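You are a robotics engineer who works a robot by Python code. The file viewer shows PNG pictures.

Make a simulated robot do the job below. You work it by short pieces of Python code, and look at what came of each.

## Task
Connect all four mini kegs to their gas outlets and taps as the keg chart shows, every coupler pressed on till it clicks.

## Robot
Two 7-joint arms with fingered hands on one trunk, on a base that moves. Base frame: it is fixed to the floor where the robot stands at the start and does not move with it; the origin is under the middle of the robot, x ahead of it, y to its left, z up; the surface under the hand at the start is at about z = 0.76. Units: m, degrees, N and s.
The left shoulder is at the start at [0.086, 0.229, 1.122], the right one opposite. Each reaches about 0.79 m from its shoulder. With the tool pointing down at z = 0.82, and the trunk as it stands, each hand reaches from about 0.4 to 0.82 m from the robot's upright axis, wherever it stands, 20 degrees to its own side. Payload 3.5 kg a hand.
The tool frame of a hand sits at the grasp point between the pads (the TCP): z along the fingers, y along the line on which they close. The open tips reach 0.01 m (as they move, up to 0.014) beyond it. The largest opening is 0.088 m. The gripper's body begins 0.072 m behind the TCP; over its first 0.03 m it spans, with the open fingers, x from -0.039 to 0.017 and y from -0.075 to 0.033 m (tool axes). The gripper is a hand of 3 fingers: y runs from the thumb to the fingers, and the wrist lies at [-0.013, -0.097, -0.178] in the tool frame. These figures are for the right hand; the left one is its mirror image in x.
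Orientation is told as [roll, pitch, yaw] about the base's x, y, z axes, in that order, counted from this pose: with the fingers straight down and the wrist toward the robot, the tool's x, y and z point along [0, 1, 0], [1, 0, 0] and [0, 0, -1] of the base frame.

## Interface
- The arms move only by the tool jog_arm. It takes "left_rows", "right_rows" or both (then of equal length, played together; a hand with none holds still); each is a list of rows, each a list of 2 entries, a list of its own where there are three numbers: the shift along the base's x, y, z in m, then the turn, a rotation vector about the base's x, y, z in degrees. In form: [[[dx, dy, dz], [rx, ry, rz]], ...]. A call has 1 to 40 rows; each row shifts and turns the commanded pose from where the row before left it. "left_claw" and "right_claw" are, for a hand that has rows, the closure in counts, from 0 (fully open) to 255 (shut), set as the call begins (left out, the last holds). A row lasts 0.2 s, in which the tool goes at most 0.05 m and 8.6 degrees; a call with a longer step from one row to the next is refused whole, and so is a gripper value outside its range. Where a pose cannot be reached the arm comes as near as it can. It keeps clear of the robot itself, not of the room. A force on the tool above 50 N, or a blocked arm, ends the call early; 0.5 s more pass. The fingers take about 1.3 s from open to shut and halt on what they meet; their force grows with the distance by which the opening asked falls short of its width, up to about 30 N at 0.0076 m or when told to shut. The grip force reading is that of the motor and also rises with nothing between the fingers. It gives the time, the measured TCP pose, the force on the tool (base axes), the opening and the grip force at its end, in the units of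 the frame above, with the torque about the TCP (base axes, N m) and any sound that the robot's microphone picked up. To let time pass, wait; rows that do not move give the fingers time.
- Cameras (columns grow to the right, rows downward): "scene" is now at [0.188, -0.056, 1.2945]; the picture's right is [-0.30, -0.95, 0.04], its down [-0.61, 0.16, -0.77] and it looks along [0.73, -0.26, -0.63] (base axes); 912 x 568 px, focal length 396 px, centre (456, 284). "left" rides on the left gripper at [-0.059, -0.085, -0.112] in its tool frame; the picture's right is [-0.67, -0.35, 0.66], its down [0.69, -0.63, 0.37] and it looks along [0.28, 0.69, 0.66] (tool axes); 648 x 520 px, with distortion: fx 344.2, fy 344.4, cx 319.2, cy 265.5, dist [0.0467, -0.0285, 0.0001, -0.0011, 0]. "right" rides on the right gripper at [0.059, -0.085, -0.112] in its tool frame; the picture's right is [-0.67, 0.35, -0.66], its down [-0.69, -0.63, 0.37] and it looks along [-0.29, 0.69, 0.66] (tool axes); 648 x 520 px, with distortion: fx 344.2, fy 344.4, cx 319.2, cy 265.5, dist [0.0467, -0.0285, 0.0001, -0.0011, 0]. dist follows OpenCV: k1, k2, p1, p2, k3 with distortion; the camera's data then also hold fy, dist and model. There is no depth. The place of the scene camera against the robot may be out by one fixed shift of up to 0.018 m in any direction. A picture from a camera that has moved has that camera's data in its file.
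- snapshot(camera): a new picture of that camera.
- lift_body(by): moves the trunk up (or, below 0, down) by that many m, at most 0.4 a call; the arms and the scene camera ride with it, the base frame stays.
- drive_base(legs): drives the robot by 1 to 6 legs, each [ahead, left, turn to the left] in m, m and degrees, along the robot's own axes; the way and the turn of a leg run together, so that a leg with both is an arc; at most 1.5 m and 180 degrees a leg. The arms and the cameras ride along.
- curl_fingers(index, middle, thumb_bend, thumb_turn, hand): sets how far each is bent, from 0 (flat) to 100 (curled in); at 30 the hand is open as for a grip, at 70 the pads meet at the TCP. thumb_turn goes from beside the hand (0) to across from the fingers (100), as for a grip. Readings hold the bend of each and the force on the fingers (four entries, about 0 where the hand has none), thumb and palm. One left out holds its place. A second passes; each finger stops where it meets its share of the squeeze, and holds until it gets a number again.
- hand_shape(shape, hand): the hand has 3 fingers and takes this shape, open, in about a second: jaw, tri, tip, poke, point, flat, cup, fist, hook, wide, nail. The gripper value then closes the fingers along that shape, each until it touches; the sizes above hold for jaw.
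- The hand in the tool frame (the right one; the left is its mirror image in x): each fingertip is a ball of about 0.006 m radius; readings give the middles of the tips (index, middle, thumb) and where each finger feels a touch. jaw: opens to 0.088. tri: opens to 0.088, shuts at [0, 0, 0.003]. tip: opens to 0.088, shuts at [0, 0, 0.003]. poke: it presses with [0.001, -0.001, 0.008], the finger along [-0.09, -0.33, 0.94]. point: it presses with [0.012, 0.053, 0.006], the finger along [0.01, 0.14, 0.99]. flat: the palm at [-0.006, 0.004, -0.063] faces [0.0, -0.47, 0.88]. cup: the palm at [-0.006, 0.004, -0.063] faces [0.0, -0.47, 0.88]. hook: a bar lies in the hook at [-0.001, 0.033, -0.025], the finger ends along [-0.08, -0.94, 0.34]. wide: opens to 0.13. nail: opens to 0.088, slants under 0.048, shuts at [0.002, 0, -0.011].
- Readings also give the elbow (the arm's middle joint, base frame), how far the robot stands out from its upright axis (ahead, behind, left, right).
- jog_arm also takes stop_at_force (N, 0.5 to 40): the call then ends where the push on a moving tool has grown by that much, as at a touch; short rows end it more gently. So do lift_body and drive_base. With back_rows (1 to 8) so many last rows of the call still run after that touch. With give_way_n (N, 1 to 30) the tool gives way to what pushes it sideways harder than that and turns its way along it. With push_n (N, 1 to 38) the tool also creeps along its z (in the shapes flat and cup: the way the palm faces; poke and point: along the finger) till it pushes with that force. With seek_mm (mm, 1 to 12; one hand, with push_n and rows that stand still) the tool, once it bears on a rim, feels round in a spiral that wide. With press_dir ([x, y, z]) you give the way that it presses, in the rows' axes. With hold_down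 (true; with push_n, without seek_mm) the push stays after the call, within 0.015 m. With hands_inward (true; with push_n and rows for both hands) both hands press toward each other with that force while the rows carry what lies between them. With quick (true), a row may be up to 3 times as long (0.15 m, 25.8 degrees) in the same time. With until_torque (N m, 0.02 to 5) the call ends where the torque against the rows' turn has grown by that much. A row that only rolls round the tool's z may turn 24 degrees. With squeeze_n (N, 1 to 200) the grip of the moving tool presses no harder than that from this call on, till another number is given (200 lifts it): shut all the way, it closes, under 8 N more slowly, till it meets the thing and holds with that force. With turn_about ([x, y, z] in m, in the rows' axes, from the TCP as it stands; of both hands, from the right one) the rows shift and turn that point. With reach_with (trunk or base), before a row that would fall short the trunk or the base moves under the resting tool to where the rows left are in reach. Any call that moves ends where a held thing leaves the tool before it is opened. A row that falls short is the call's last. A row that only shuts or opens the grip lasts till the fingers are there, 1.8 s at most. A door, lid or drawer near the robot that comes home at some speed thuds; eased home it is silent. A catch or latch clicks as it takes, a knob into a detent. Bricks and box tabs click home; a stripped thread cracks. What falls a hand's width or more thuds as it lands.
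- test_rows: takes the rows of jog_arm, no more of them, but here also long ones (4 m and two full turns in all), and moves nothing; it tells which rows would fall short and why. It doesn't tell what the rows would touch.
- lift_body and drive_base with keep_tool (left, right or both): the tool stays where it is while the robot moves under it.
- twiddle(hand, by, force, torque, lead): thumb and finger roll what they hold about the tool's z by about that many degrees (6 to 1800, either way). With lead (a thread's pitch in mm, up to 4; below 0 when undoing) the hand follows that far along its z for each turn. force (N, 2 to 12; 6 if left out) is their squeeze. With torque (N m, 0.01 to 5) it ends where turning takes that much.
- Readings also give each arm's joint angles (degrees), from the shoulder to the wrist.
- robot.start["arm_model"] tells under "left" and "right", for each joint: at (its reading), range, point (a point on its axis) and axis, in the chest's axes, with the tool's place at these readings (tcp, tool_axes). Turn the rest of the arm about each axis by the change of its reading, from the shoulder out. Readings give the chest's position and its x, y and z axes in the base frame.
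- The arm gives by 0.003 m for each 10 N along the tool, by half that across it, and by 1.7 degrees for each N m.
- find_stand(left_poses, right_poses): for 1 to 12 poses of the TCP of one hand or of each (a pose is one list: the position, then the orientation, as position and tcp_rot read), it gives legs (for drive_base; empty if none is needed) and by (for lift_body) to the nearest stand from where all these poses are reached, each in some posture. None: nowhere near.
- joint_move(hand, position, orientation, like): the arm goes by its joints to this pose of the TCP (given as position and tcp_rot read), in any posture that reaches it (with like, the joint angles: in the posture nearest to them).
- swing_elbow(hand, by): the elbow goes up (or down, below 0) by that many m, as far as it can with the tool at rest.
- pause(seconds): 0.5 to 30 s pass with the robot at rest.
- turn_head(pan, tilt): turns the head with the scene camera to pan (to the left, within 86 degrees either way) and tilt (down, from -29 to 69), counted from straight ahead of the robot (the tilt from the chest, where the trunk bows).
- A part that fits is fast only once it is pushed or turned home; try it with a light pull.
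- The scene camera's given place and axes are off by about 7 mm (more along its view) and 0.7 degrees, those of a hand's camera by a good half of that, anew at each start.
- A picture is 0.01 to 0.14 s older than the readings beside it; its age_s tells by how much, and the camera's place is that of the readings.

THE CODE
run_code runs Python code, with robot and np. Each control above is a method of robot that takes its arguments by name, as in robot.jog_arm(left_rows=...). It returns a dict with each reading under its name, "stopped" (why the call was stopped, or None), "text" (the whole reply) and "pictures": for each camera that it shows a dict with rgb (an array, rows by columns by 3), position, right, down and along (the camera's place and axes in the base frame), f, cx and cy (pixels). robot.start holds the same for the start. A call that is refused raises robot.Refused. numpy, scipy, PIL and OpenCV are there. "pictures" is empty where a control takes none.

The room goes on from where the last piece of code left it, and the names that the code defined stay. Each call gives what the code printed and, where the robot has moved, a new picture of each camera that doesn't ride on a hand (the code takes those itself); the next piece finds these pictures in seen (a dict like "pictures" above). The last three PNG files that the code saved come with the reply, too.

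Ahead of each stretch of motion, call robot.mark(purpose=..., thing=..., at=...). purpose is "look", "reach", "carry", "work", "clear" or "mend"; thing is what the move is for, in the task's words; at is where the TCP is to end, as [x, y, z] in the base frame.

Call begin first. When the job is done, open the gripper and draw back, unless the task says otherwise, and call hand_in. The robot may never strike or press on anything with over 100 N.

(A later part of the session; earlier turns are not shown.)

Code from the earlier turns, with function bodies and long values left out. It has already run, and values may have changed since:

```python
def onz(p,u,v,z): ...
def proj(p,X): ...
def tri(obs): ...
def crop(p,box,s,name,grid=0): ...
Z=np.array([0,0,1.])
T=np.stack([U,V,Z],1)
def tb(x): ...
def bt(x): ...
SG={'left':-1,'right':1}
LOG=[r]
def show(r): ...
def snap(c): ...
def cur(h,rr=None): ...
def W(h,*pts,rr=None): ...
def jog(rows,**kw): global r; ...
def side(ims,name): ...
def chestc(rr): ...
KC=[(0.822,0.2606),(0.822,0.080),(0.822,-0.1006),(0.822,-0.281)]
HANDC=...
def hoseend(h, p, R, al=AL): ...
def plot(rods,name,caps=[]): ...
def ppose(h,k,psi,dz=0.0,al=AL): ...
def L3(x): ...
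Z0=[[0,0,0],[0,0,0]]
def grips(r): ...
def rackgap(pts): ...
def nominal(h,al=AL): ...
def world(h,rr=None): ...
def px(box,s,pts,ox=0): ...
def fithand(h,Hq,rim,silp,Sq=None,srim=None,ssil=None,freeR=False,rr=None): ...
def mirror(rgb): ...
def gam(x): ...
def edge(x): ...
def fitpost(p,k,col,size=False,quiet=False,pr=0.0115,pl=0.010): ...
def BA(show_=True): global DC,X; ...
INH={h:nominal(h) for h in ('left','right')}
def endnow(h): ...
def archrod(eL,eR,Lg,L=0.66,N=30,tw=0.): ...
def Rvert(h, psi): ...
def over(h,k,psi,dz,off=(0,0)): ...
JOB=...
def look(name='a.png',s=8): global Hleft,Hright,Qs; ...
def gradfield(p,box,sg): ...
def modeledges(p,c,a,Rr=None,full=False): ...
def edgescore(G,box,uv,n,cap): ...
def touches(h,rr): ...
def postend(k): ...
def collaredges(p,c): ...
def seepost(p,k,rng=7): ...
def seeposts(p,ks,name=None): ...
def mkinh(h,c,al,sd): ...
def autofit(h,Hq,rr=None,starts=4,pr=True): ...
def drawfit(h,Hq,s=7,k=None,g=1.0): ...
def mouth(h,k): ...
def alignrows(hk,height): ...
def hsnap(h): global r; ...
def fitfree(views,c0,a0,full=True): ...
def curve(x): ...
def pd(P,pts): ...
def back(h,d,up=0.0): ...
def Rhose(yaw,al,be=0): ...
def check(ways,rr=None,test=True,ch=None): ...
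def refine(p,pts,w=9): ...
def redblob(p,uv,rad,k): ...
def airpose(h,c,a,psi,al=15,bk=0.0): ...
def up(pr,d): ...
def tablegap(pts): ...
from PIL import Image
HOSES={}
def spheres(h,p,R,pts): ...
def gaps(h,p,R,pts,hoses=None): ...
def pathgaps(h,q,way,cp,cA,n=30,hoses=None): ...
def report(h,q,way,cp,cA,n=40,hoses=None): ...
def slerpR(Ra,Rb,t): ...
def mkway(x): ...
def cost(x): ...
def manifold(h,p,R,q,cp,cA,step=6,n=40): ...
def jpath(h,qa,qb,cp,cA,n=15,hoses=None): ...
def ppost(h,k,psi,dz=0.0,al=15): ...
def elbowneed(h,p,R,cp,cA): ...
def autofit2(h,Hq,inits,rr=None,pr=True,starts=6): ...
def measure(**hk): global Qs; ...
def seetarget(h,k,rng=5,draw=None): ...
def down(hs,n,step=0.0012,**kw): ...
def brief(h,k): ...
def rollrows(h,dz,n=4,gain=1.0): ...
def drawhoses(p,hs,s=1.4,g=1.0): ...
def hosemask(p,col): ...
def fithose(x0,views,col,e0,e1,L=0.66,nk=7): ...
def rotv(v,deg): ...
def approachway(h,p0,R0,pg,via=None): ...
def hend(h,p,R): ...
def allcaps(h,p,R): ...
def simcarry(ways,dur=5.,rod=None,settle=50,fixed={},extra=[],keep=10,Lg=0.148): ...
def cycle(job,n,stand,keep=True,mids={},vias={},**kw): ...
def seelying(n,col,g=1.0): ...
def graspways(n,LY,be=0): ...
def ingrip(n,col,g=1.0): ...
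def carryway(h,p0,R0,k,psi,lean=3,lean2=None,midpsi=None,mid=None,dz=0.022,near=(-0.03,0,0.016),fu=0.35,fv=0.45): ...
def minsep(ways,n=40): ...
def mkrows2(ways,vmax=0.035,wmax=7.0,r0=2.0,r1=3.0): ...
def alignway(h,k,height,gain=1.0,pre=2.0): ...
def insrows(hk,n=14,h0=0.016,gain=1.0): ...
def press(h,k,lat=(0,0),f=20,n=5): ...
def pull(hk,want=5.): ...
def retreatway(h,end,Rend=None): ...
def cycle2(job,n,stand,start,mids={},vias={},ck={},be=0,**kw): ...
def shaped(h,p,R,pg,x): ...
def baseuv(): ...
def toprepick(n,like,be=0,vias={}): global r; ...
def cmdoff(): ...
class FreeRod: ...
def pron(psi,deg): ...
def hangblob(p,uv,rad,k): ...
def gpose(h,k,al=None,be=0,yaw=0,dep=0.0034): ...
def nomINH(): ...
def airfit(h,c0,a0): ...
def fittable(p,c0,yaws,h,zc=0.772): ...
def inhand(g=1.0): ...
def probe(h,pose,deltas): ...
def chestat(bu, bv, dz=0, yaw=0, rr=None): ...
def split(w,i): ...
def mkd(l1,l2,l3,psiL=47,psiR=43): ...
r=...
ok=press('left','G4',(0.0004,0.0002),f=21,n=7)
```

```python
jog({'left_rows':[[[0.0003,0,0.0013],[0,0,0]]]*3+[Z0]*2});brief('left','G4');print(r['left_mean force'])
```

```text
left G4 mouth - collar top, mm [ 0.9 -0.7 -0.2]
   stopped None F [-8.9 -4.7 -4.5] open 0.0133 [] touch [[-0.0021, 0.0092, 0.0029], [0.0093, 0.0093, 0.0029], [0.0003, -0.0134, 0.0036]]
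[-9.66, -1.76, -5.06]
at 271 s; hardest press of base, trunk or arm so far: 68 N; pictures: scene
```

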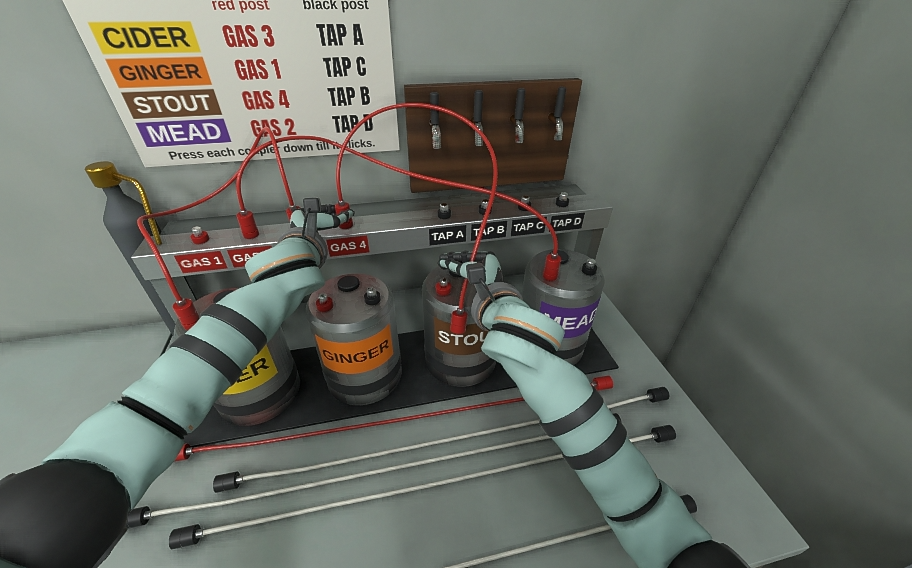

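```python
Qs=snap('scene');Hl=hsnap('left');Hr=hsnap('right')
crop(Qs,(400,230,540,370),7,'a.png',10)
side([Image.fromarray(Hl['rgb']).resize((972,780)),Image.fromarray(Hr['rgb']).resize((972,780))],'b.png')
show(r)
```

```text
left settled - reading mm [0.5 1.4 0.9] deg 0.15
right settled - reading mm [-0.1  1.2 -0.3] deg 0.04
t 270.8 stopped None
left uvz [0.9423 0.0797 1.0374] rot [np.float64(-81.49827479707793), np.float64(3.714553109104449), np.float64(26.19588995567481)] F [-8.9 -4.7 -4.5] open 0.0133 grip 22.1 elbow [0.487 0.307 1.031] q [69.6, 12.6, -29.9, 53.6, -3.7, -37.2, 151.2]
right uvz [ 0.8012 -0.0653  1.0122] rot [np.float64(79.30367817376003), np.float64(0.33542193280370264), np.float64(-64.98065989750287)] F [-0.9 -0.2  0.1] open 0.0001 grip 12.7 elbow [ 0.366 -0.221  0.902] q [34.9, 17.2, -13.3, 105.4, 6.9, -57.6, 127.6]
   left joints allow a turn about the tool's z of: [10.0, -50.0]
   trunk travel left (down, up): [-0.229, 0.226]
   robot x, y, heading: [0.1596, 0.0372, -17.5]
   stands out: [0.822, 0.257, 0.288, 0.38]
   chest position: [0.1835, 0.0075, 1.1539]
   hardest press of base, trunk or arm so far: 68 N
   stops so far: 3
at 271 s; hardest press of base, trunk or arm so far: 68 N; pictures: a.png, b.png
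```

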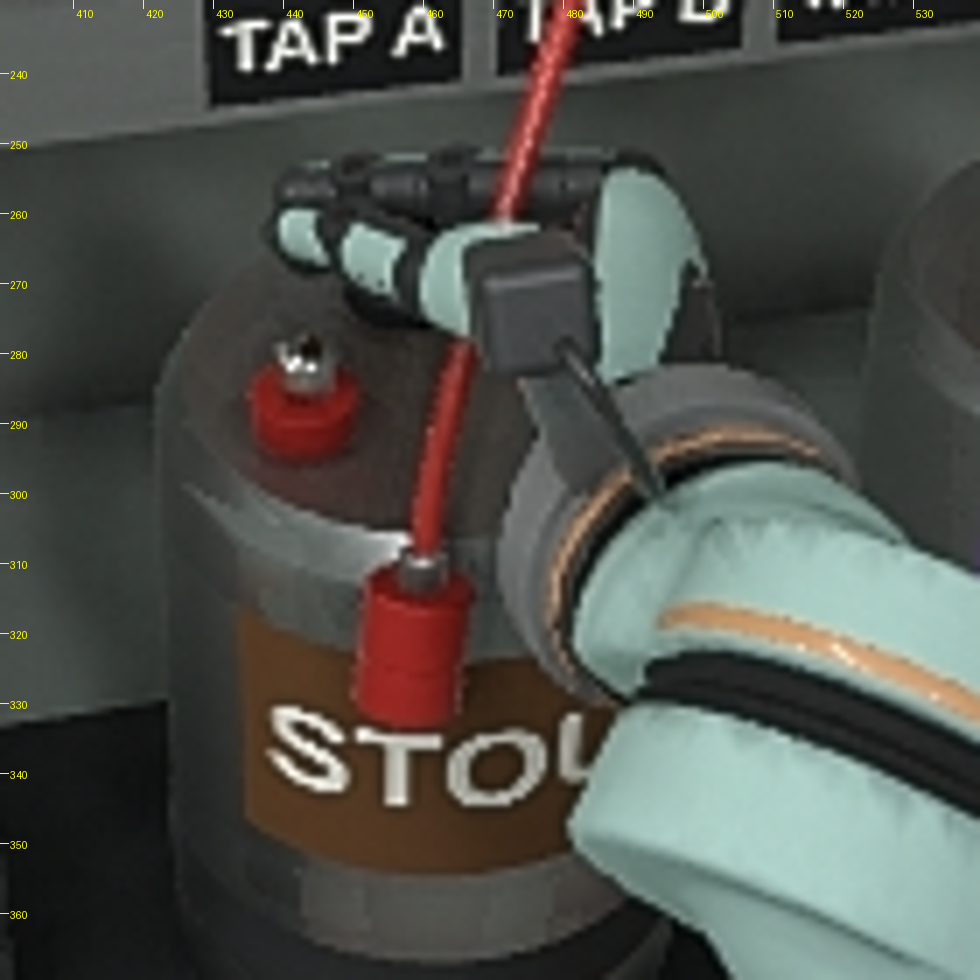

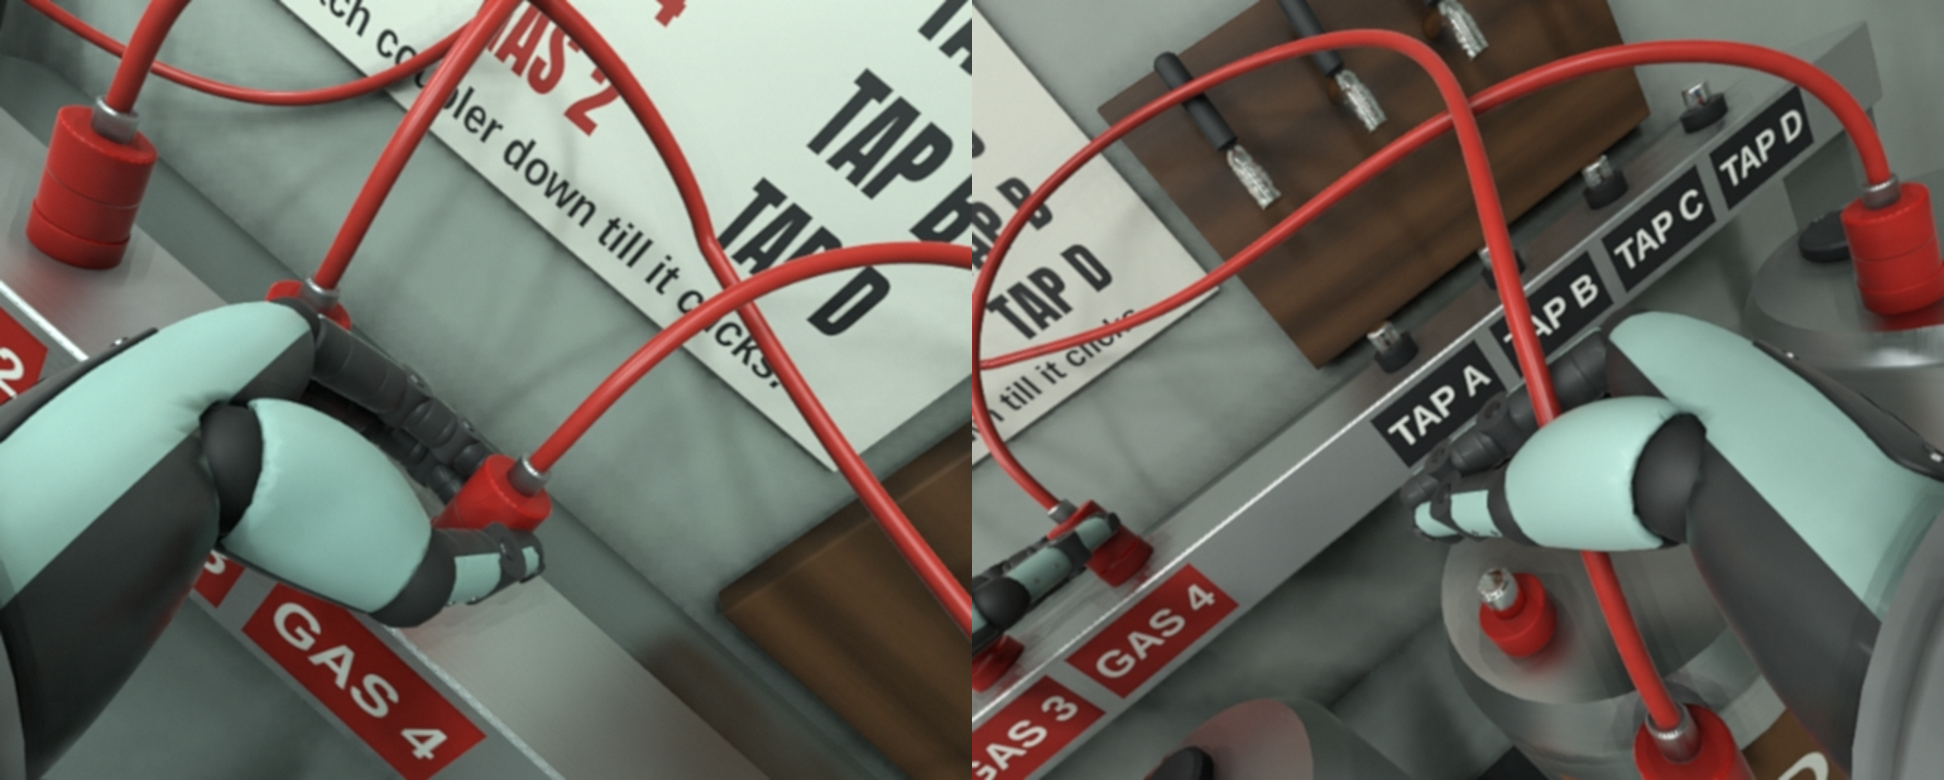

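```python
f=tri([(Qs,459.8,309.5),(Hr,467.3,490.5)]);print(f)
f=f[0] if isinstance(f,tuple) else f
print(tb(f))
c0=f-0.02*Z
cH,aH=fitfree([Qs],c0,Z.copy())
e0=postend('G4');print(e0)
print(HOSES.keys(),JOB,KC)
```

```text
(array([ 0.68242412, -0.29866008,  0.96721049]), [array([-0.5, -0.2]), array([ 2.5, -0.4])])
[ 0.74092171 -0.07704246  0.96721049]
centre [ 0.733  -0.0744  0.9494] toward hose [ 0.327 -0.191  0.926] [-241.8 -241.8 -241.8 -241.8 -241.8]
(array([0.94122291, 0.07640298, 1.05704444]), array([0., 0., 1.]), array([1., 0., 0.]))
dict_keys(['b', 'c']) {'b': (('G2', 48), ('MR', 42)), 'c': (('CR', 45), ('G3', 45)), 'd': (('G4', 45), ('SR', 45)), 'a': (('G1', 55), ('GR', 45)), 'e': (('CB', 30), ('TA', 50)), 'f': (('SB', 45), ('TB', 35)), 'g': (('GB', 35), ('TC', 55)), 'h': (('MB', 55), ('TD', 40))} [(0.822, 0.2606), (0.822, 0.08), (0.822, -0.1006), (0.822, -0.281)]
at 271 s; hardest press of base, trunk or arm so far: 68 N; pictures: a.png
```

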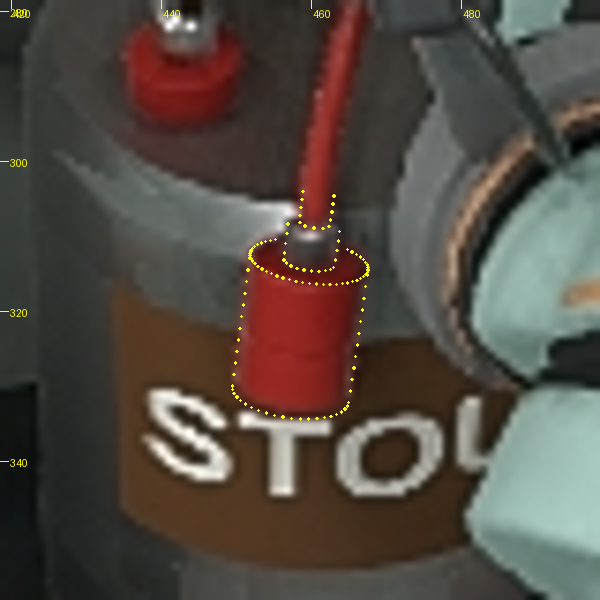

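```python
cp,cA=chestc(r)
pr_,Rr_=cur('right');pl,Rl=cur('left')
dR=T@np.array([-0.045,-0.005,0.035])
wr=W('right',(0.3,pr_+0.0*dR,Rr_),(1,pr_+dR,Rr_))
cE=bt([0.70,-0.07,0.957]);aE=T@np.array([0.3,-0.15,0.94]);aE/=np.linalg.norm(aE)
qL=np.array(r['left_joint angles'])
for psi in (45,55,65):
    g=airpose('left',cE,aE,psi,al=10,bk=0.004);pre=(g[0]-0.065*g[1][:,2],g[1])
    w=[(0,pl,Rl),(0.13,*back('left',0.008,0.014)),(0.35,back('left',0.05,0.032)[0],Rl),(0.7,bt([0.73,0.06,1.05]),slerpR(Rl,pre[1],0.6)),(1,*pre)]
    print(psi,'pre',np.round(tb(pre[0]),3),'f',np.round(tb(g[1][:,2]),2))
    q=report('left',qL,w,cp,cA);minsep({'left':w,'right':wr})
    w2=[(0,*pre),(1,*g)];q=report('left',q,w2,cp,cA,n=6);minsep({'left':w2,'right':[(0,pr_+dR,Rr_),(1,pr_+dR,Rr_)]})
    e=ppost('left','SR',45,0.0,al=10);w3=[(0,*g),(0.5,bt([0.73,-0.065,1.01]),slerpR(g[1],e[1],0.5)),(0.85,*up(e,0.025)),(1,*e)];q=report('left',q,w3,cp,cA,n=15)
report('right',np.array(r['right_joint angles']),wr,cp,cA)
```

```text
45 pre [ 0.659 -0.025  0.994] f [ 0.6  -0.65 -0.48]
left end q [  43.   -4.  -43.  110.    9. -111.  157.] err 0.000 limit margin [100.  19. 104.  28. 147.  53.  15.] {'table': '0.049@0.95', 'handtable': '0.213@1.00', 'rack': '1.000@0.00', 'keg': '0.039@0.00', 'mani': '0.005@0.00', 'hose': '-0.006@0.23'}
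hand-hand gap 0.033 TCP span start 0.204 max 0.220
left end q [  50.   -5.  -45.   93.    6. -100.  161.] err 0.000 limit margin [109.  18. 102.  34. 155.  53.  11.] {'table': '0.049@0.00', 'handtable': '0.181@1.00', 'rack': '1.000@0.00', 'keg': '0.038@1.00', 'mani': '0.189@1.00', 'hose': '0.190@1.00'}
hand-hand gap -0.014 TCP span start 0.119 max 0.119
left end q [ 59.  -1. -44.  72. -18. -67. 172.] err 0.000 limit margin [108.  18. 100.  50. 146.  64.   0.] {'table': '0.071@0.00', 'handtable': '0.181@0.00', 'rack': '1.000@0.00', 'keg': '0.006@1.00', 'mani': '0.088@0.93', 'hose': '0.109@0.86'}
55 pre [ 0.668 -0.018  0.992] f [ 0.47 -0.76 -0.45]
left end q [  45.    5.  -41.  113.   21. -101.  153.] err 0.000 limit margin [100.  28. 106.  26. 139.  62.  19.] {'table': '0.056@1.00', 'handtable': '0.210@1.00', 'rack': '1.000@0.00', 'keg': '0.039@0.00', 'mani': '0.005@0.00', 'hose': '-0.006@0.23'}
hand-hand gap 0.049 TCP span start 0.204 max 0.220
left end q [ 51.   2. -45.  97.  15. -91. 156.] err 0.000 limit margin [111.  25. 102.  31. 143.  63.  16.] {'table': '0.056@0.00', 'handtable': '0.180@1.00', 'rack': '1.000@0.00', 'keg': '0.035@1.00', 'mani': '0.183@1.00', 'hose': '0.193@1.00'}
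hand-hand gap 0.009 TCP span start 0.116 max 0.116
left end q [ 59.  -1. -44.  72. -18. -67. 172.] err 0.000 limit margin [108.  22. 101.  46. 146.  72.   0.] {'table': '0.074@0.00', 'handtable': '0.180@0.00', 'rack': '1.000@0.00', 'keg': '0.006@1.00', 'mani': '0.088@0.93', 'hose': '0.109@0.86'}
65 pre [ 0.678 -0.011  0.99 ] f [ 0.32 -0.85 -0.42]
left end q [ 48.  15. -40. 113.  31. -88. 147.] err 0.000 limit margin [100.  35. 107.  26. 132.  74.  21.] {'table': '0.073@1.00', 'handtable': '0.207@1.00', 'rack': '1.000@0.00', 'keg': '0.039@0.00', 'mani': '0.005@0.00', 'hose': '-0.006@0.23'}
hand-hand gap 0.059 TCP span start 0.204 max 0.220
left end q [ 52.   8. -44.  98.  23. -79. 148.] err 0.000 limit margin [114.  31. 103.  31. 133.  76.  24.] {'table': '0.073@0.00', 'handtable': '0.179@1.00', 'rack': '1.000@0.00', 'keg': '0.033@1.00', 'mani': '0.175@1.00', 'hose': '0.192@1.00'}
hand-hand gap 0.029 TCP span start 0.113 max 0.113
left end q [ 59.  -1. -44.  72. -18. -67. 172.] err 0.000 limit margin [109.  22. 102.  45. 141.  81.   0.] {'table': '0.081@0.00', 'handtable': '0.179@0.00', 'rack': '1.000@0.00', 'keg': '0.006@1.00', 'mani': '0.088@0.93', 'hose': '0.109@0.86'}
right end q [ 32.  17. -12. 119.  13. -70. 128.] err 0.000 limit margin [ 98.  40. 134.  25. 151.  94.  44.] {'table': '0.032@1.00', 'handtable': '0.220@0.00', 'rack': '0.157@1.00', 'keg': '0.034@0.00', 'mani': '0.087@0.00', 'hose': '0.075@0.62'}
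at 271 s; hardest press of base, trunk or arm so far: 68 N; pictures: none, as the robot has not moved
```

```python
dR=T@np.array([-0.04,-0.008,0.042])
wr=W('right',(0.3,pr_+0.05*dR,Rr_),(0.75,pr_+dR,Rr_),(1,pr_+dR,Rr_))
g=airpose('left',cE,aE,62,al=10,bk=0.004);pre=(g[0]-0.07*g[1][:,2]+T@np.array([0.005,0,-0.008]),g[1])
b2=back('left',0.026,0.018)[0]
w=[(0,pl,Rl),(0.1,*back('left',0.008,0.01)),(0.2,b2,Rl),(0.38,b2+T@np.array([-0.055,0.012,0.014]),slerpR(Rl,pre[1],0.1)),(0.72,bt([0.725,0.055,1.045]),slerpR(Rl,pre[1],0.65)),(1,*pre)]
report('left',qL,w,cp,cA);report('right',np.array(r['right_joint angles']),wr,cp,cA);minsep({'left':w,'right':wr})
robot.mark(purpose='clear',thing='coupler on GAS 4',at=L3(pl))
jog({'left_rows':[[[-0.0006,0,-0.001],[0,0,0]]]*2+[Z0]},left_claw=160);grips(r)
pl,Rl=cur('left');w[0]=(0,pl,Rl)
robot.mark(purpose='mend',thing='hanging coupler of the Stout gas line',at=L3(pre[0]))
jog(mkrows2({'left':w,'right':wr},vmax=0.025,wmax=6,r0=3));show(r)
```

```text
left end q [ 46.  13. -40. 113.  27. -90. 148.] err 0.000 limit margin [100.  35. 107.  27. 134.  72.  21.] {'table': '0.066@1.00', 'handtable': '0.202@1.00', 'rack': '1.000@0.00', 'keg': '0.039@0.00', 'mani': '0.005@0.00', 'hose': '-0.003@0.18'}
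right end q [ 33.  18. -11. 118.  14. -70. 127.] err 0.000 limit margin [ 99.  40. 134.  26. 150.  94.  44.] {'table': '0.034@0.74', 'handtable': '0.220@0.00', 'rack': '0.155@0.74', 'keg': '0.034@0.00', 'mani': '0.087@0.00', 'hose': '0.071@0.51'}
hand-hand gap 0.070 TCP span start 0.204 max 0.210
left open 0.0284 ff [0.0, 6.0, 0.0, 0.1, 0.0, 0.1] tips [[-0.0034, 0.0202, 0.0037], [0.0098, 0.0211, 0.0028], [0.0001, -0.0239, 0.0028]] touch [None, [0.0091, 0.0409, -0.0509], None]
right open 0.0001 ff [0.1, 0.1, 0.1, 0.0, 0.0, 0.0] tips [[0.0042, 0.0021, 0.0034], [-0.0094, 0.0014, 0.0039], [-0.0029, -0.001, 0.0031]] touch None
t 276.5 stopped None
left uvz [ 0.6798 -0.008   0.9873] rot [-63.7, 11.0, 11.6] F [ 0.   0.3 -0.6] open 0.0309 grip 0.0 elbow [0.408 0.341 0.926] q [46.3, 13.1, -39.6, 112.8, 27.8, -90.1, 147.7]
right uvz [ 0.7632 -0.0747  1.0535] rot [79.2, 0.3, -64.9] F [ 0.  -0.4  0.4] open 0.0001 grip 13.0 elbow [ 0.36  -0.225  0.9  ] q [33.4, 17.8, -10.9, 117.7, 14.5, -70.1, 127.4]
   left joints allow a turn about the tool's z of: [340.0, -40.0]
   right joints allow a turn about the tool's z of: [70.0, -320.0]
   trunk travel left (down, up): [-0.229, 0.226]
   robot x, y, heading: [0.1597, 0.0372, -17.5]
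   stands out: [0.634, 0.257, 0.312, 0.384]
   chest position: [0.1845, 0.0083, 1.1548]
   hardest press of base, trunk or arm so far: 68 N
   stops so far: 3
at 276 s; hardest press of base, trunk or arm so far: 68 N; pictures: scene
```

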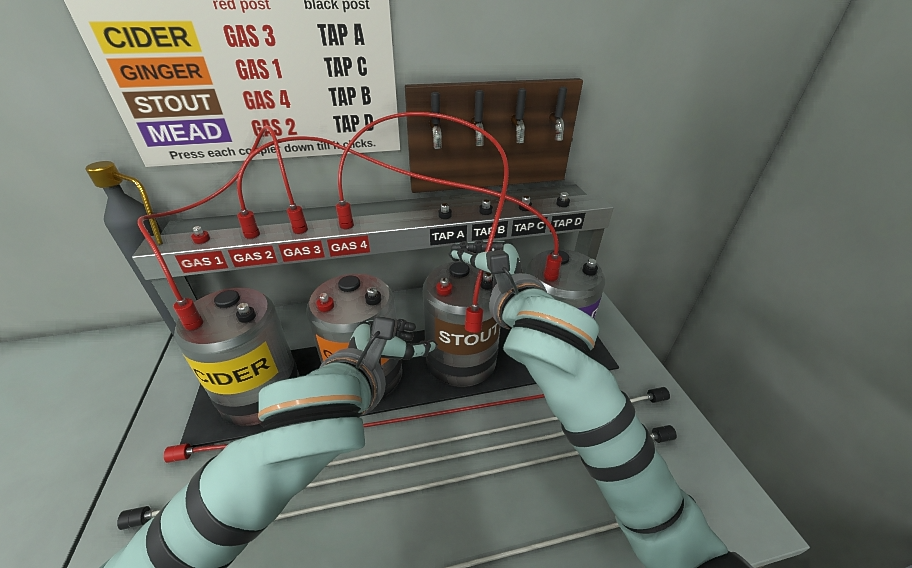

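```python
Qs=snap('scene');Hl=hsnap('left');Hr=hsnap('right')
side([Image.fromarray(Hl['rgb']).resize((972,780)),Image.fromarray(Hr['rgb']).resize((972,780))],'b.png')
us=hangblob(Qs,(473,320),15,7);print(us)
c0=onz(Qs,*us,0.975);ul=proj(Hl,c0)[0];print(tb(c0),ul)
ul=hangblob(Hl,ul,90,17);c0,res=tri([(Qs,*us),(Hl,*ul)]);print(tb(c0),res)
cH,aH=fitfree([Qs,Hl],c0,aE)
```

```text
left settled - reading mm [ 1.5 -0.3 -0.4] deg 0.06
right settled - reading mm [-0.5  1.8  0.6] deg 0.19
[473.05929919 320.76819407]
[ 0.70633403 -0.0870862   0.975     ] [461.32328992 364.28412819]
[ 0.6979984  -0.08447562  0.984788  ] [array([-0. , -0.8]), array([-1. ,  1.9])]
centre [ 0.7007 -0.0859  0.9845] toward hose [ 0.319 -0.134  0.938] [-399. -399. -399. -399. -399.]
at 276 s; hardest press of base, trunk or arm so far: 68 N; pictures: b.png, a.png
```

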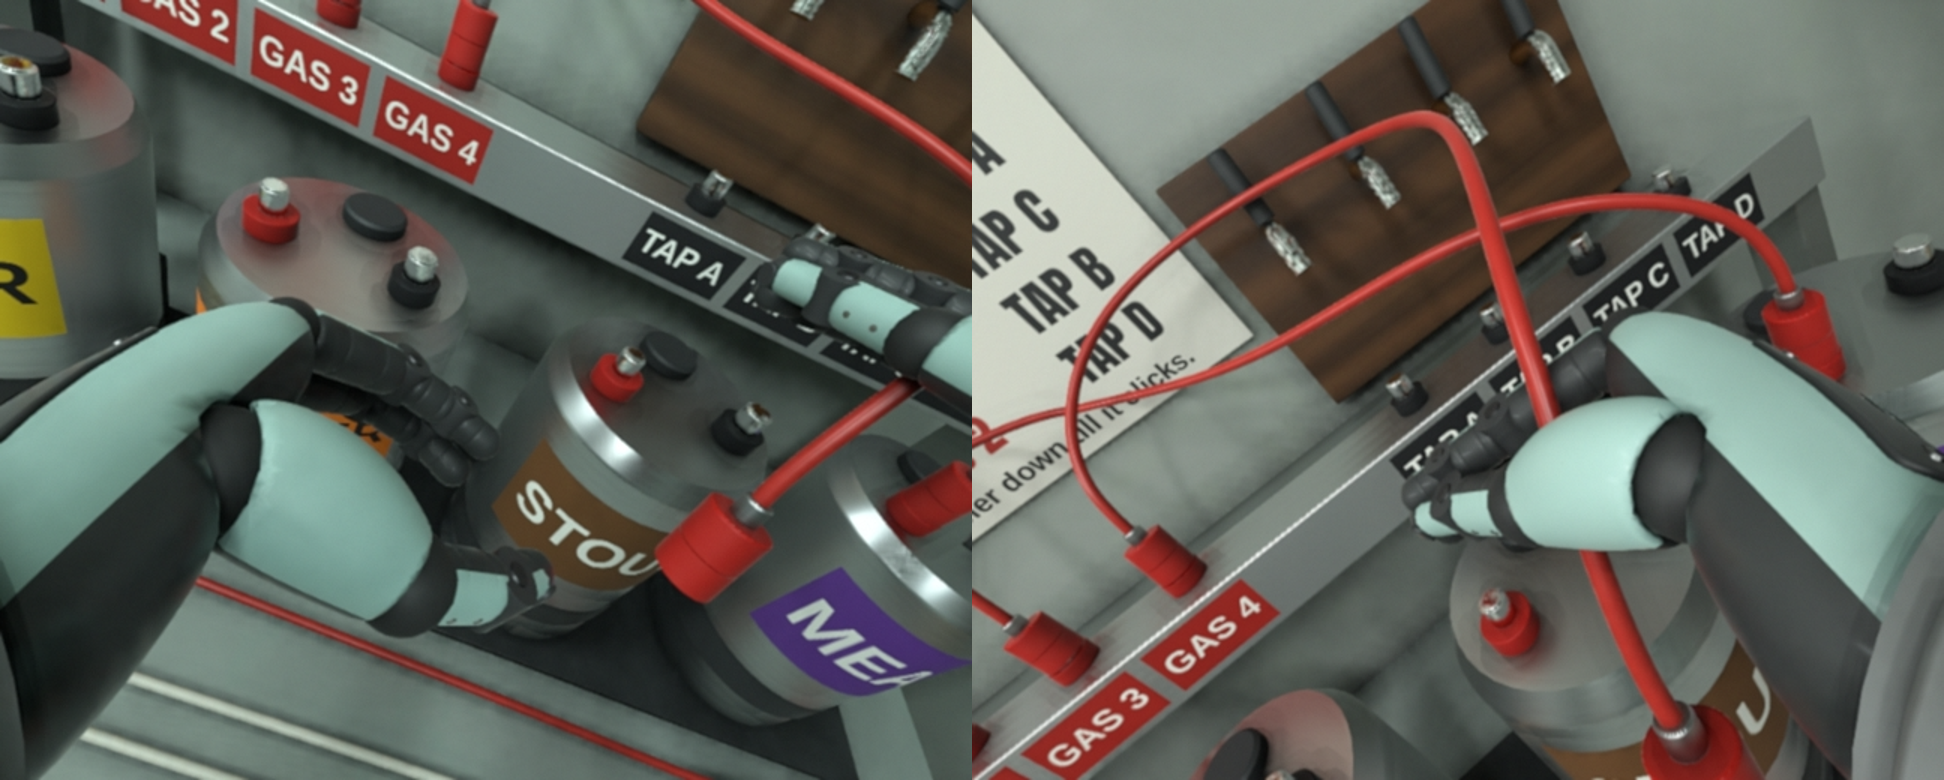

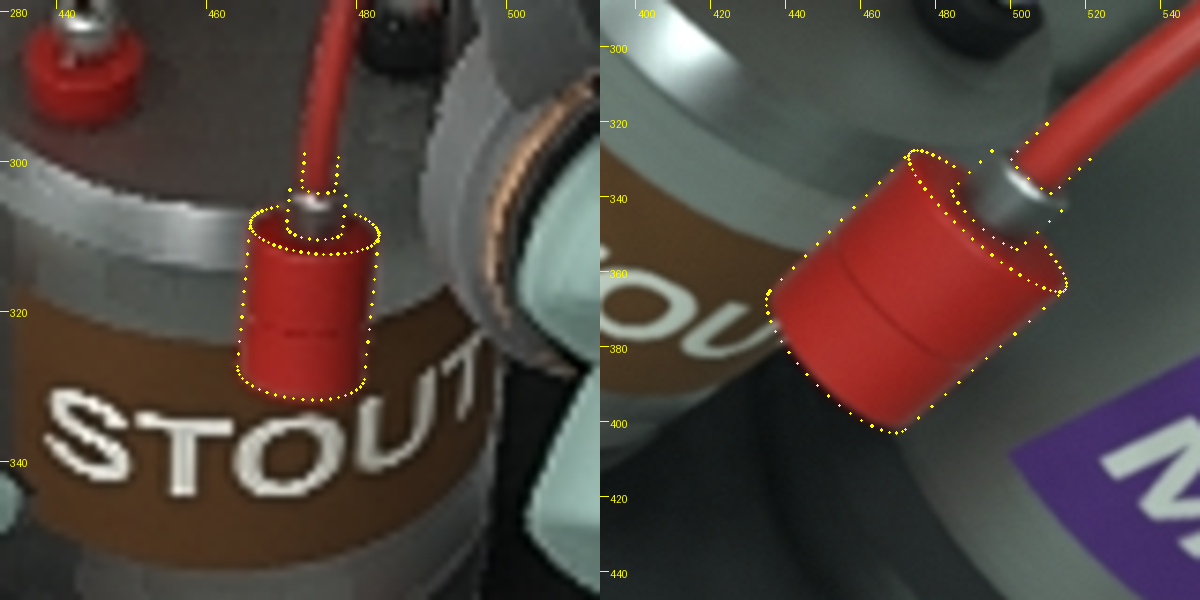

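```python
cp,cA=chestc(r);qL=np.array(r['left_joint angles'])
def airpose2(h,c,a,psi,al=10,ct=(2.8,-0.5,5.5)):
    R=airpose(h,c,a,psi,al)[1];return c-R@(np.array([-SG[h]*ct[0],ct[1],ct[2]])/1000),R
g=airpose2('left',cH,aH,66)
w=W('left',(0.6,g[0]-0.03*g[1][:,2],g[1]),(1,*g))
report('left',qL,w,cp,cA);minsep({'left':w,'right':W('right',(1,*cur('right')))})
```

```text
left end q [ 55.   5. -42.  98.  26. -83. 148.] err 0.000 limit margin [112.  28. 105.  31. 134.  74.  24.] {'table': '0.067@0.00', 'handtable': '0.204@0.00', 'rack': '1.000@0.00', 'keg': '0.036@1.00', 'mani': '0.174@1.00', 'hose': '0.171@1.00'}
hand-hand gap 0.011 TCP span start 0.124 max 0.124
at 276 s; hardest press of base, trunk or arm so far: 68 N; pictures: none, as the robot has not moved
```

```python
def whichgap(pl,pr):
    A=allcaps('left',*pl);B=allcaps('right',*pr);best=[]
    for i,(a,b,ra) in enumerate(A):
        for j,(c,d,rb) in enumerate(B):
            P=np.linspace(a,b,7);Q=np.linspace(c,d,7);best.append((round(float(np.linalg.norm(P[:,None]-Q[None],axis=2).min()-ra-rb),3),i,j))
    return sorted(best)[:3]
print(HANDC)
for psi in (66,72,78):
    g=airpose2('left',cH,aH,psi);print(psi,whichgap(g,cur('right')))
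    report('left',qL,W('left',(0.6,g[0]-0.03*g[1][:,2],g[1]),(1,*g)),cp,cA)
```

```text
[((0.005, 0.018, 0.003), (0.012, 0.036, -0.03), 0.008), ((-0.009, 0.018, 0.003), (-0.014, 0.036, -0.03), 0.008), ((0.012, 0.036, -0.03), (0.008, 0.02, -0.07), 0.01), ((-0.014, 0.036, -0.03), (-0.014, 0.02, -0.07), 0.01), ((0, -0.018, 0.002), (0, -0.036, -0.025), 0.009), ((0, -0.036, -0.025), (0, -0.035, -0.08), 0.016), ((-0.008, 0.0, -0.08), (-0.013, -0.05, -0.12), 0.026), ((-0.013, -0.06, -0.13), (-0.013, -0.097, -0.178), 0.042)]
66 [(0.011, 8, 8), (0.02, 8, 9), (0.021, 5, 7)]
left end q [ 55.   5. -42.  98.  26. -83. 148.] err 0.000 limit margin [112.  28. 105.  31. 134.  74.  24.] {'table': '0.067@0.00', 'handtable': '0.204@0.00', 'rack': '1.000@0.00', 'keg': '0.036@1.00', 'mani': '0.174@1.00', 'hose': '0.171@1.00'}
72 [(0.019, 8, 8), (0.025, 5, 7), (0.03, 8, 9)]
left end q [ 55.   8. -41.  97.  32. -75. 142.] err 0.000 limit margin [112.  31. 106.  31. 129.  74.  24.] {'table': '0.067@0.00', 'handtable': '0.204@0.00', 'rack': '1.000@0.00', 'keg': '0.035@1.00', 'mani': '0.169@1.00', 'hose': '0.168@1.00'}
78 [(0.028, 5, 7), (0.029, 8, 8), (0.034, 2, 5)]
left end q [ 56.  11. -41.  96.  38. -68. 135.] err 0.000 limit margin [112.  34. 106.  31. 123.  74.  24.] {'table': '0.067@0.00', 'handtable': '0.204@0.00', 'rack': '1.000@0.00', 'keg': '0.034@1.00', 'mani': '0.165@1.00', 'hose': '0.165@1.00'}
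at 276 s; hardest press of base, trunk or arm so far: 68 N; pictures: none, as the robot has not moved
```

```python
g=airpose2('left',cH,aH,76)
w=W('left',(0.6,g[0]-0.032*g[1][:,2],g[1]),(1,*g))
robot.mark(purpose='mend',thing='hanging coupler of the Stout gas line',at=L3(g[0]))
jog(mkrows2({'left':w},vmax=0.016,wmax=4),left_claw=145);show(r)
airfit('left',cH,aH);cmdoff()
```

```text
t 278.7 stopped None
left uvz [ 0.6991 -0.0826  0.9878] rot [-67.3, 16.4, -2.0] F [0.1 0.  0.3] open 0.0354 grip 0.1 elbow [0.451 0.322 0.969] q [57.5, 12.7, -43.6, 96.9, 36.7, -69.7, 140.7]
right uvz [ 0.7631 -0.0747  1.0536] rot [79.3, 0.3, -64.9] F [ 0.3 -0.2 -0.1] open 0.0001 grip 13.1 elbow [ 0.36  -0.225  0.9  ] q [33.4, 17.8, -10.9, 117.7, 14.5, -70.1, 127.4]
   left joints allow a turn about the tool's z of: [150.0, -50.0]
   trunk travel left (down, up): [-0.229, 0.226]
   robot x, y, heading: [0.1597, 0.0372, -17.5]
   stands out: [0.634, 0.257, 0.296, 0.384]
   chest position: [0.1846, 0.0081, 1.1549]
   hardest press of base, trunk or arm so far: 68 N
   stops so far: 3
left settled - reading mm [1.7 1.3 0.6] deg 0.10
  score 153.2 [2.4 2.4 7.5] alpha 10.6 side 0.7 tilt [19.  -7.1] scale 1.000
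  score 89.4 [3.5 6.1 4. ] alpha 11.4 side 8.9 tilt [26.2 -4.1] scale 1.000
  score 153.1 [2.3 2.2 7.3] alpha 10.7 side 0.7 tilt [19.  -6.9] scale 1.000
  score 153.1 [2.3 2.2 7.3] alpha 10.7 side 0.7 tilt [19.  -6.9] scale 1.000
  score 152.7 [2.  1.6 6.4] alpha 10.4 side 0.9 tilt [19.3 -7.2] scale 1.000
left aim - actual mm [-2.   0.7 -0.4]
right aim - actual mm [-1.3  1.   0.7]
at 279 s; hardest press of base, trunk or arm so far: 68 N; pictures: scene, a.png
```

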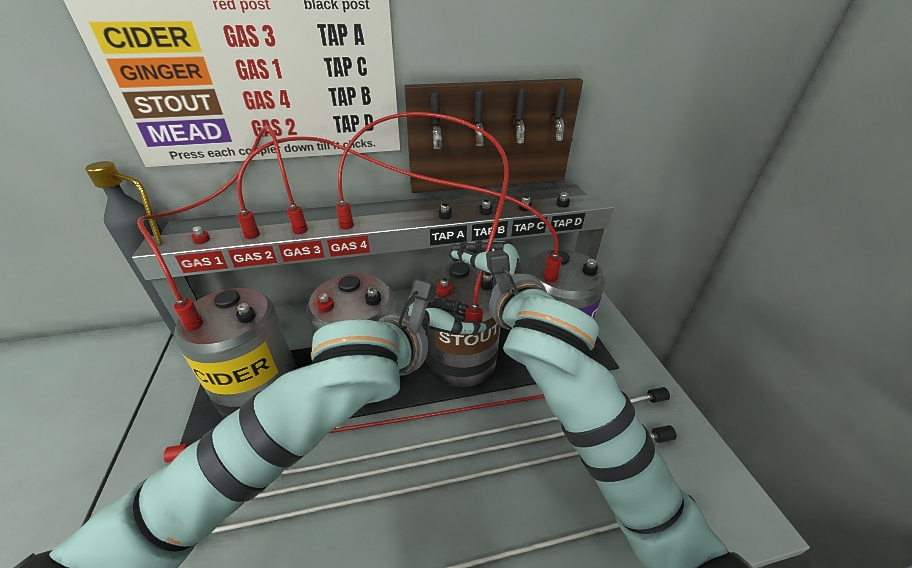

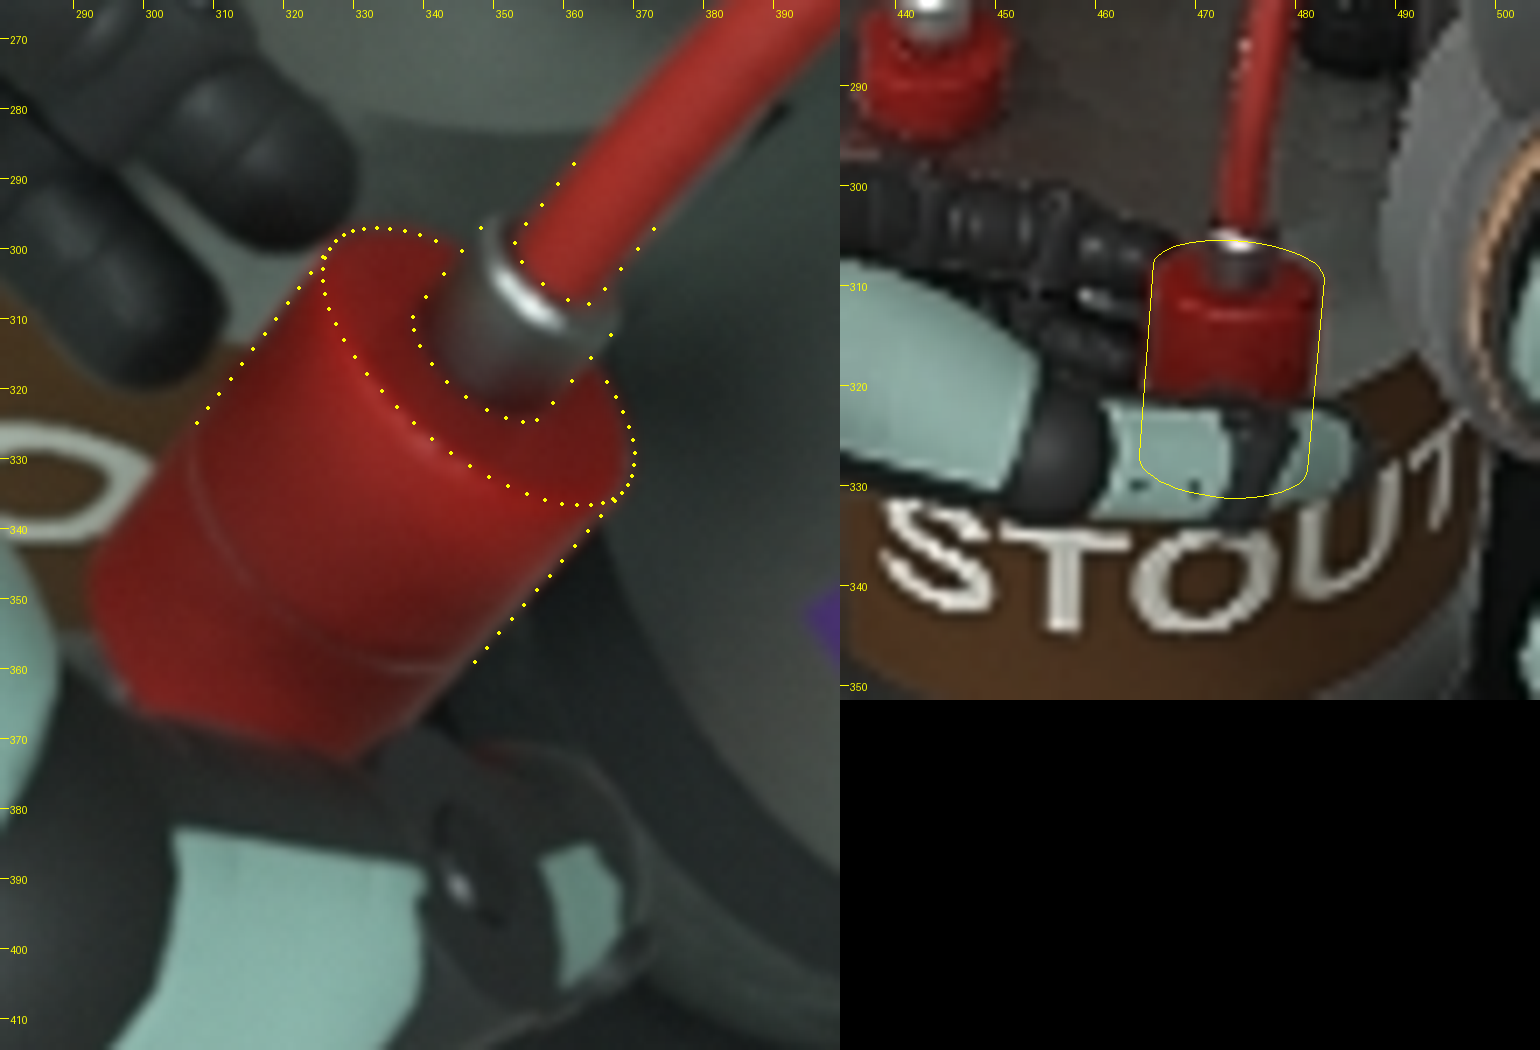

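```python
Qs=snap('scene');Hl=hsnap('left');p,R=cur('left')
print('by earlier fit',np.round(R.T@(cH-p)*1000,1))
c2,a2=fitfree([Qs,Hl],cH,aH,full=False);print(np.round(R.T@(c2-p)*1000,1),np.round(R.T@a2,3))
```

```text
left settled - reading mm [0. 0. 0.] deg 0.00
by earlier fit [ 2.1 -0.2  5.6]
centre [ 0.7027 -0.0864  0.9827] toward hose [ 0.35  -0.134  0.927] [-336.5 -336.5 -336.5 -336.5 -336.4]
[2.8 2.1 7.1] [-0.985  0.028 -0.169]
at 279 s; hardest press of base, trunk or arm so far: 68 N; pictures: a.png
```

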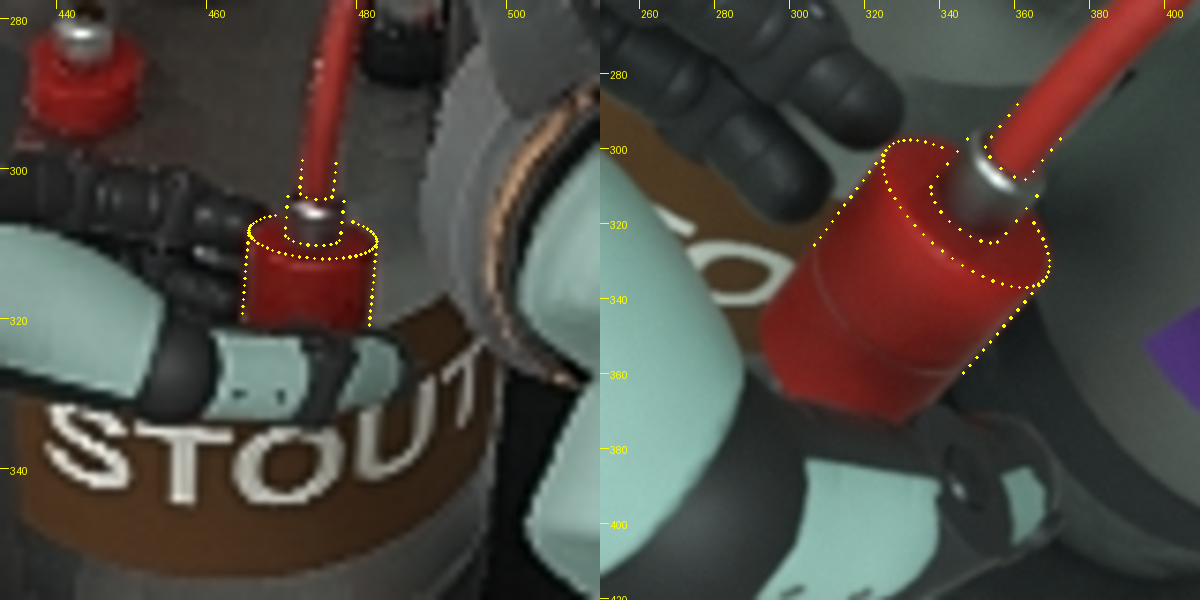

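```python
d=R@np.array([0,0.002,0.0016])
jog({'left_rows':[[L3(d/2),[0,0,0]]]*2+[Z0]})
jog({'left_rows':[Z0]*7},left_claw=255,squeeze_n=20);grips(r)
Hl=hsnap('left')
autofit2('left',Hl,[mkinh('left',[2.6,-0.8,3],10,0),mkinh('left',[2.6,-0.8,1],14,-5),mkinh('left',[2.6,-0.8,5],6,4)],starts=2);drawfit('left',Hl).save('a.png')
```

```text
left open 0.0153 ff [13.4, 6.9, 0.0, 0.0, 20.3, 0.0] tips [[-0.0059, 0.0138, 0.0033], [0.0099, 0.0149, 0.0019], [0.0004, -0.0147, 0.0013]] touch [[-0.0059, 0.0102, 0.0031], [0.0101, 0.0118, 0.0043], [0.0002, -0.0115, 0.0022]]
right open 0.0001 ff [0.1, 0.0, 0.0, 0.0, 0.1, 0.0] tips [[0.0042, 0.0021, 0.0034], [-0.0094, 0.0014, 0.0039], [-0.0029, -0.001, 0.0031]] touch None
left settled - reading mm [-0.3  0.5  1.3] deg 0.14
  score 146.7 [ 2.7 -0.3  4.4] alpha 10.4 side 0.5 tilt [18.9 -7.3] scale 1.004
  score 139.3 [2.7 0.1 4.8] alpha 22.0 side -9.1 tilt [7.1 1.4] scale 1.002
  score 146.7 [ 2.7 -0.3  4.4] alpha 10.4 side 0.5 tilt [18.9 -7.3] scale 1.004
at 282 s; hardest press of base, trunk or arm so far: 68 N; pictures: scene, a.png
```

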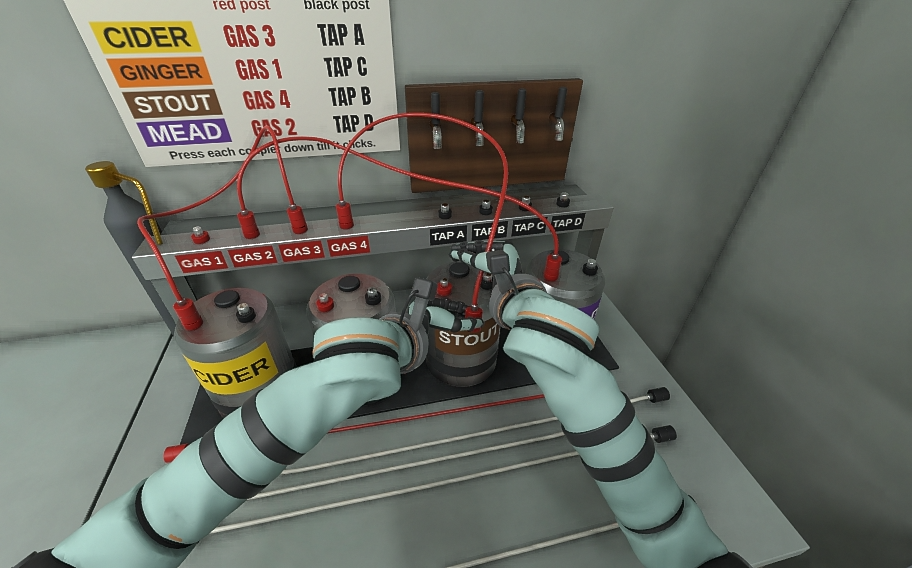

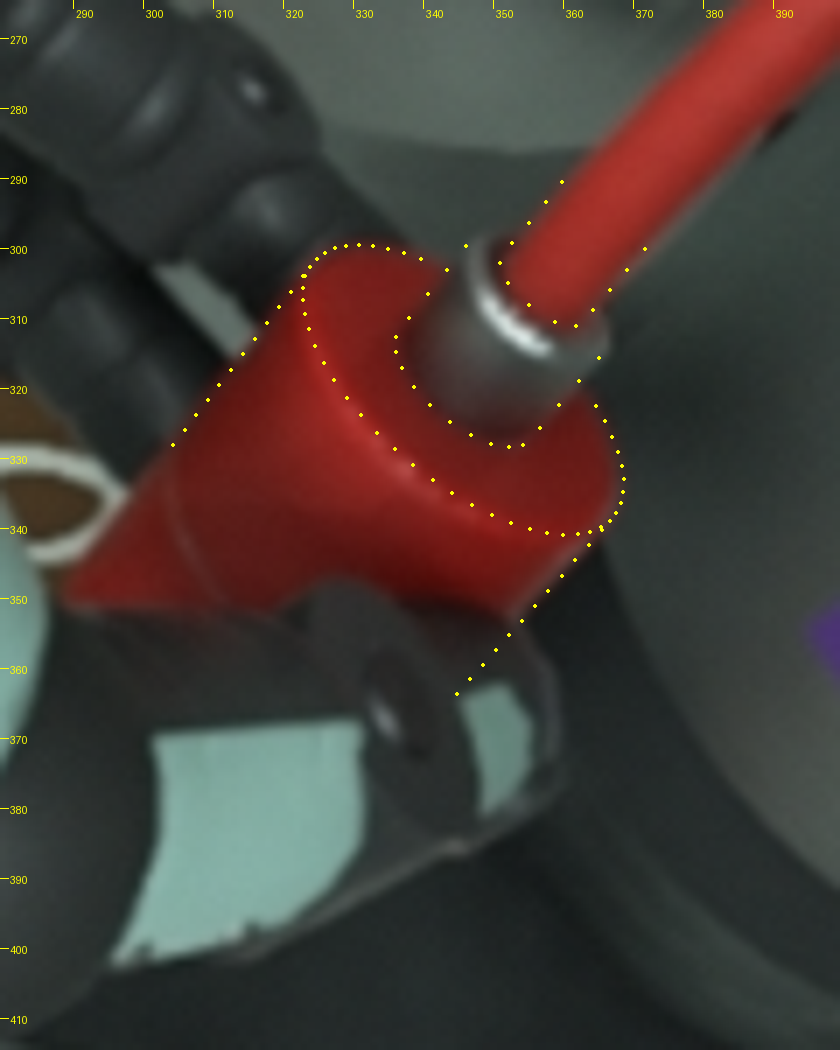

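```python
r=robot.pause(seconds=2.0);LOG.append(r);grips(r)
Hl=hsnap('left')
autofit2('left',Hl,[INH['left'],mkinh('left',[2.6,-0.8,3],10,0)],starts=2);drawfit('left',Hl).save('a.png')
```

```text
left open 0.0153 ff [13.4, 6.8, 0.1, 0.0, 20.4, 0.1] tips [[-0.0059, 0.0138, 0.0033], [0.0099, 0.0149, 0.0019], [0.0004, -0.0147, 0.0013]] touch [[-0.006, 0.0097, 0.0037], [0.0104, 0.0116, 0.0043], [-0.0003, -0.0116, 0.0016]]
right open 0.0001 ff [0.1, 0.1, 0.0, 0.1, 0.1, 0.1] tips [[0.0042, 0.0021, 0.0034], [-0.0094, 0.0014, 0.0039], [-0.0029, -0.001, 0.0031]] touch None
left settled - reading mm [-0.2  0.4  1.3] deg 0.14
  score 147.1 [ 2.6 -0.6  4.1] alpha 10.4 side 0.5 tilt [18.9 -7.3] scale 1.002
  score 149.5 [ 2.3 -0.4  4.1] alpha 13.7 side -3.0 tilt [14.9 -5. ] scale 1.000
at 284 s; hardest press of base, trunk or arm so far: 68 N; pictures: scene, a.png
```

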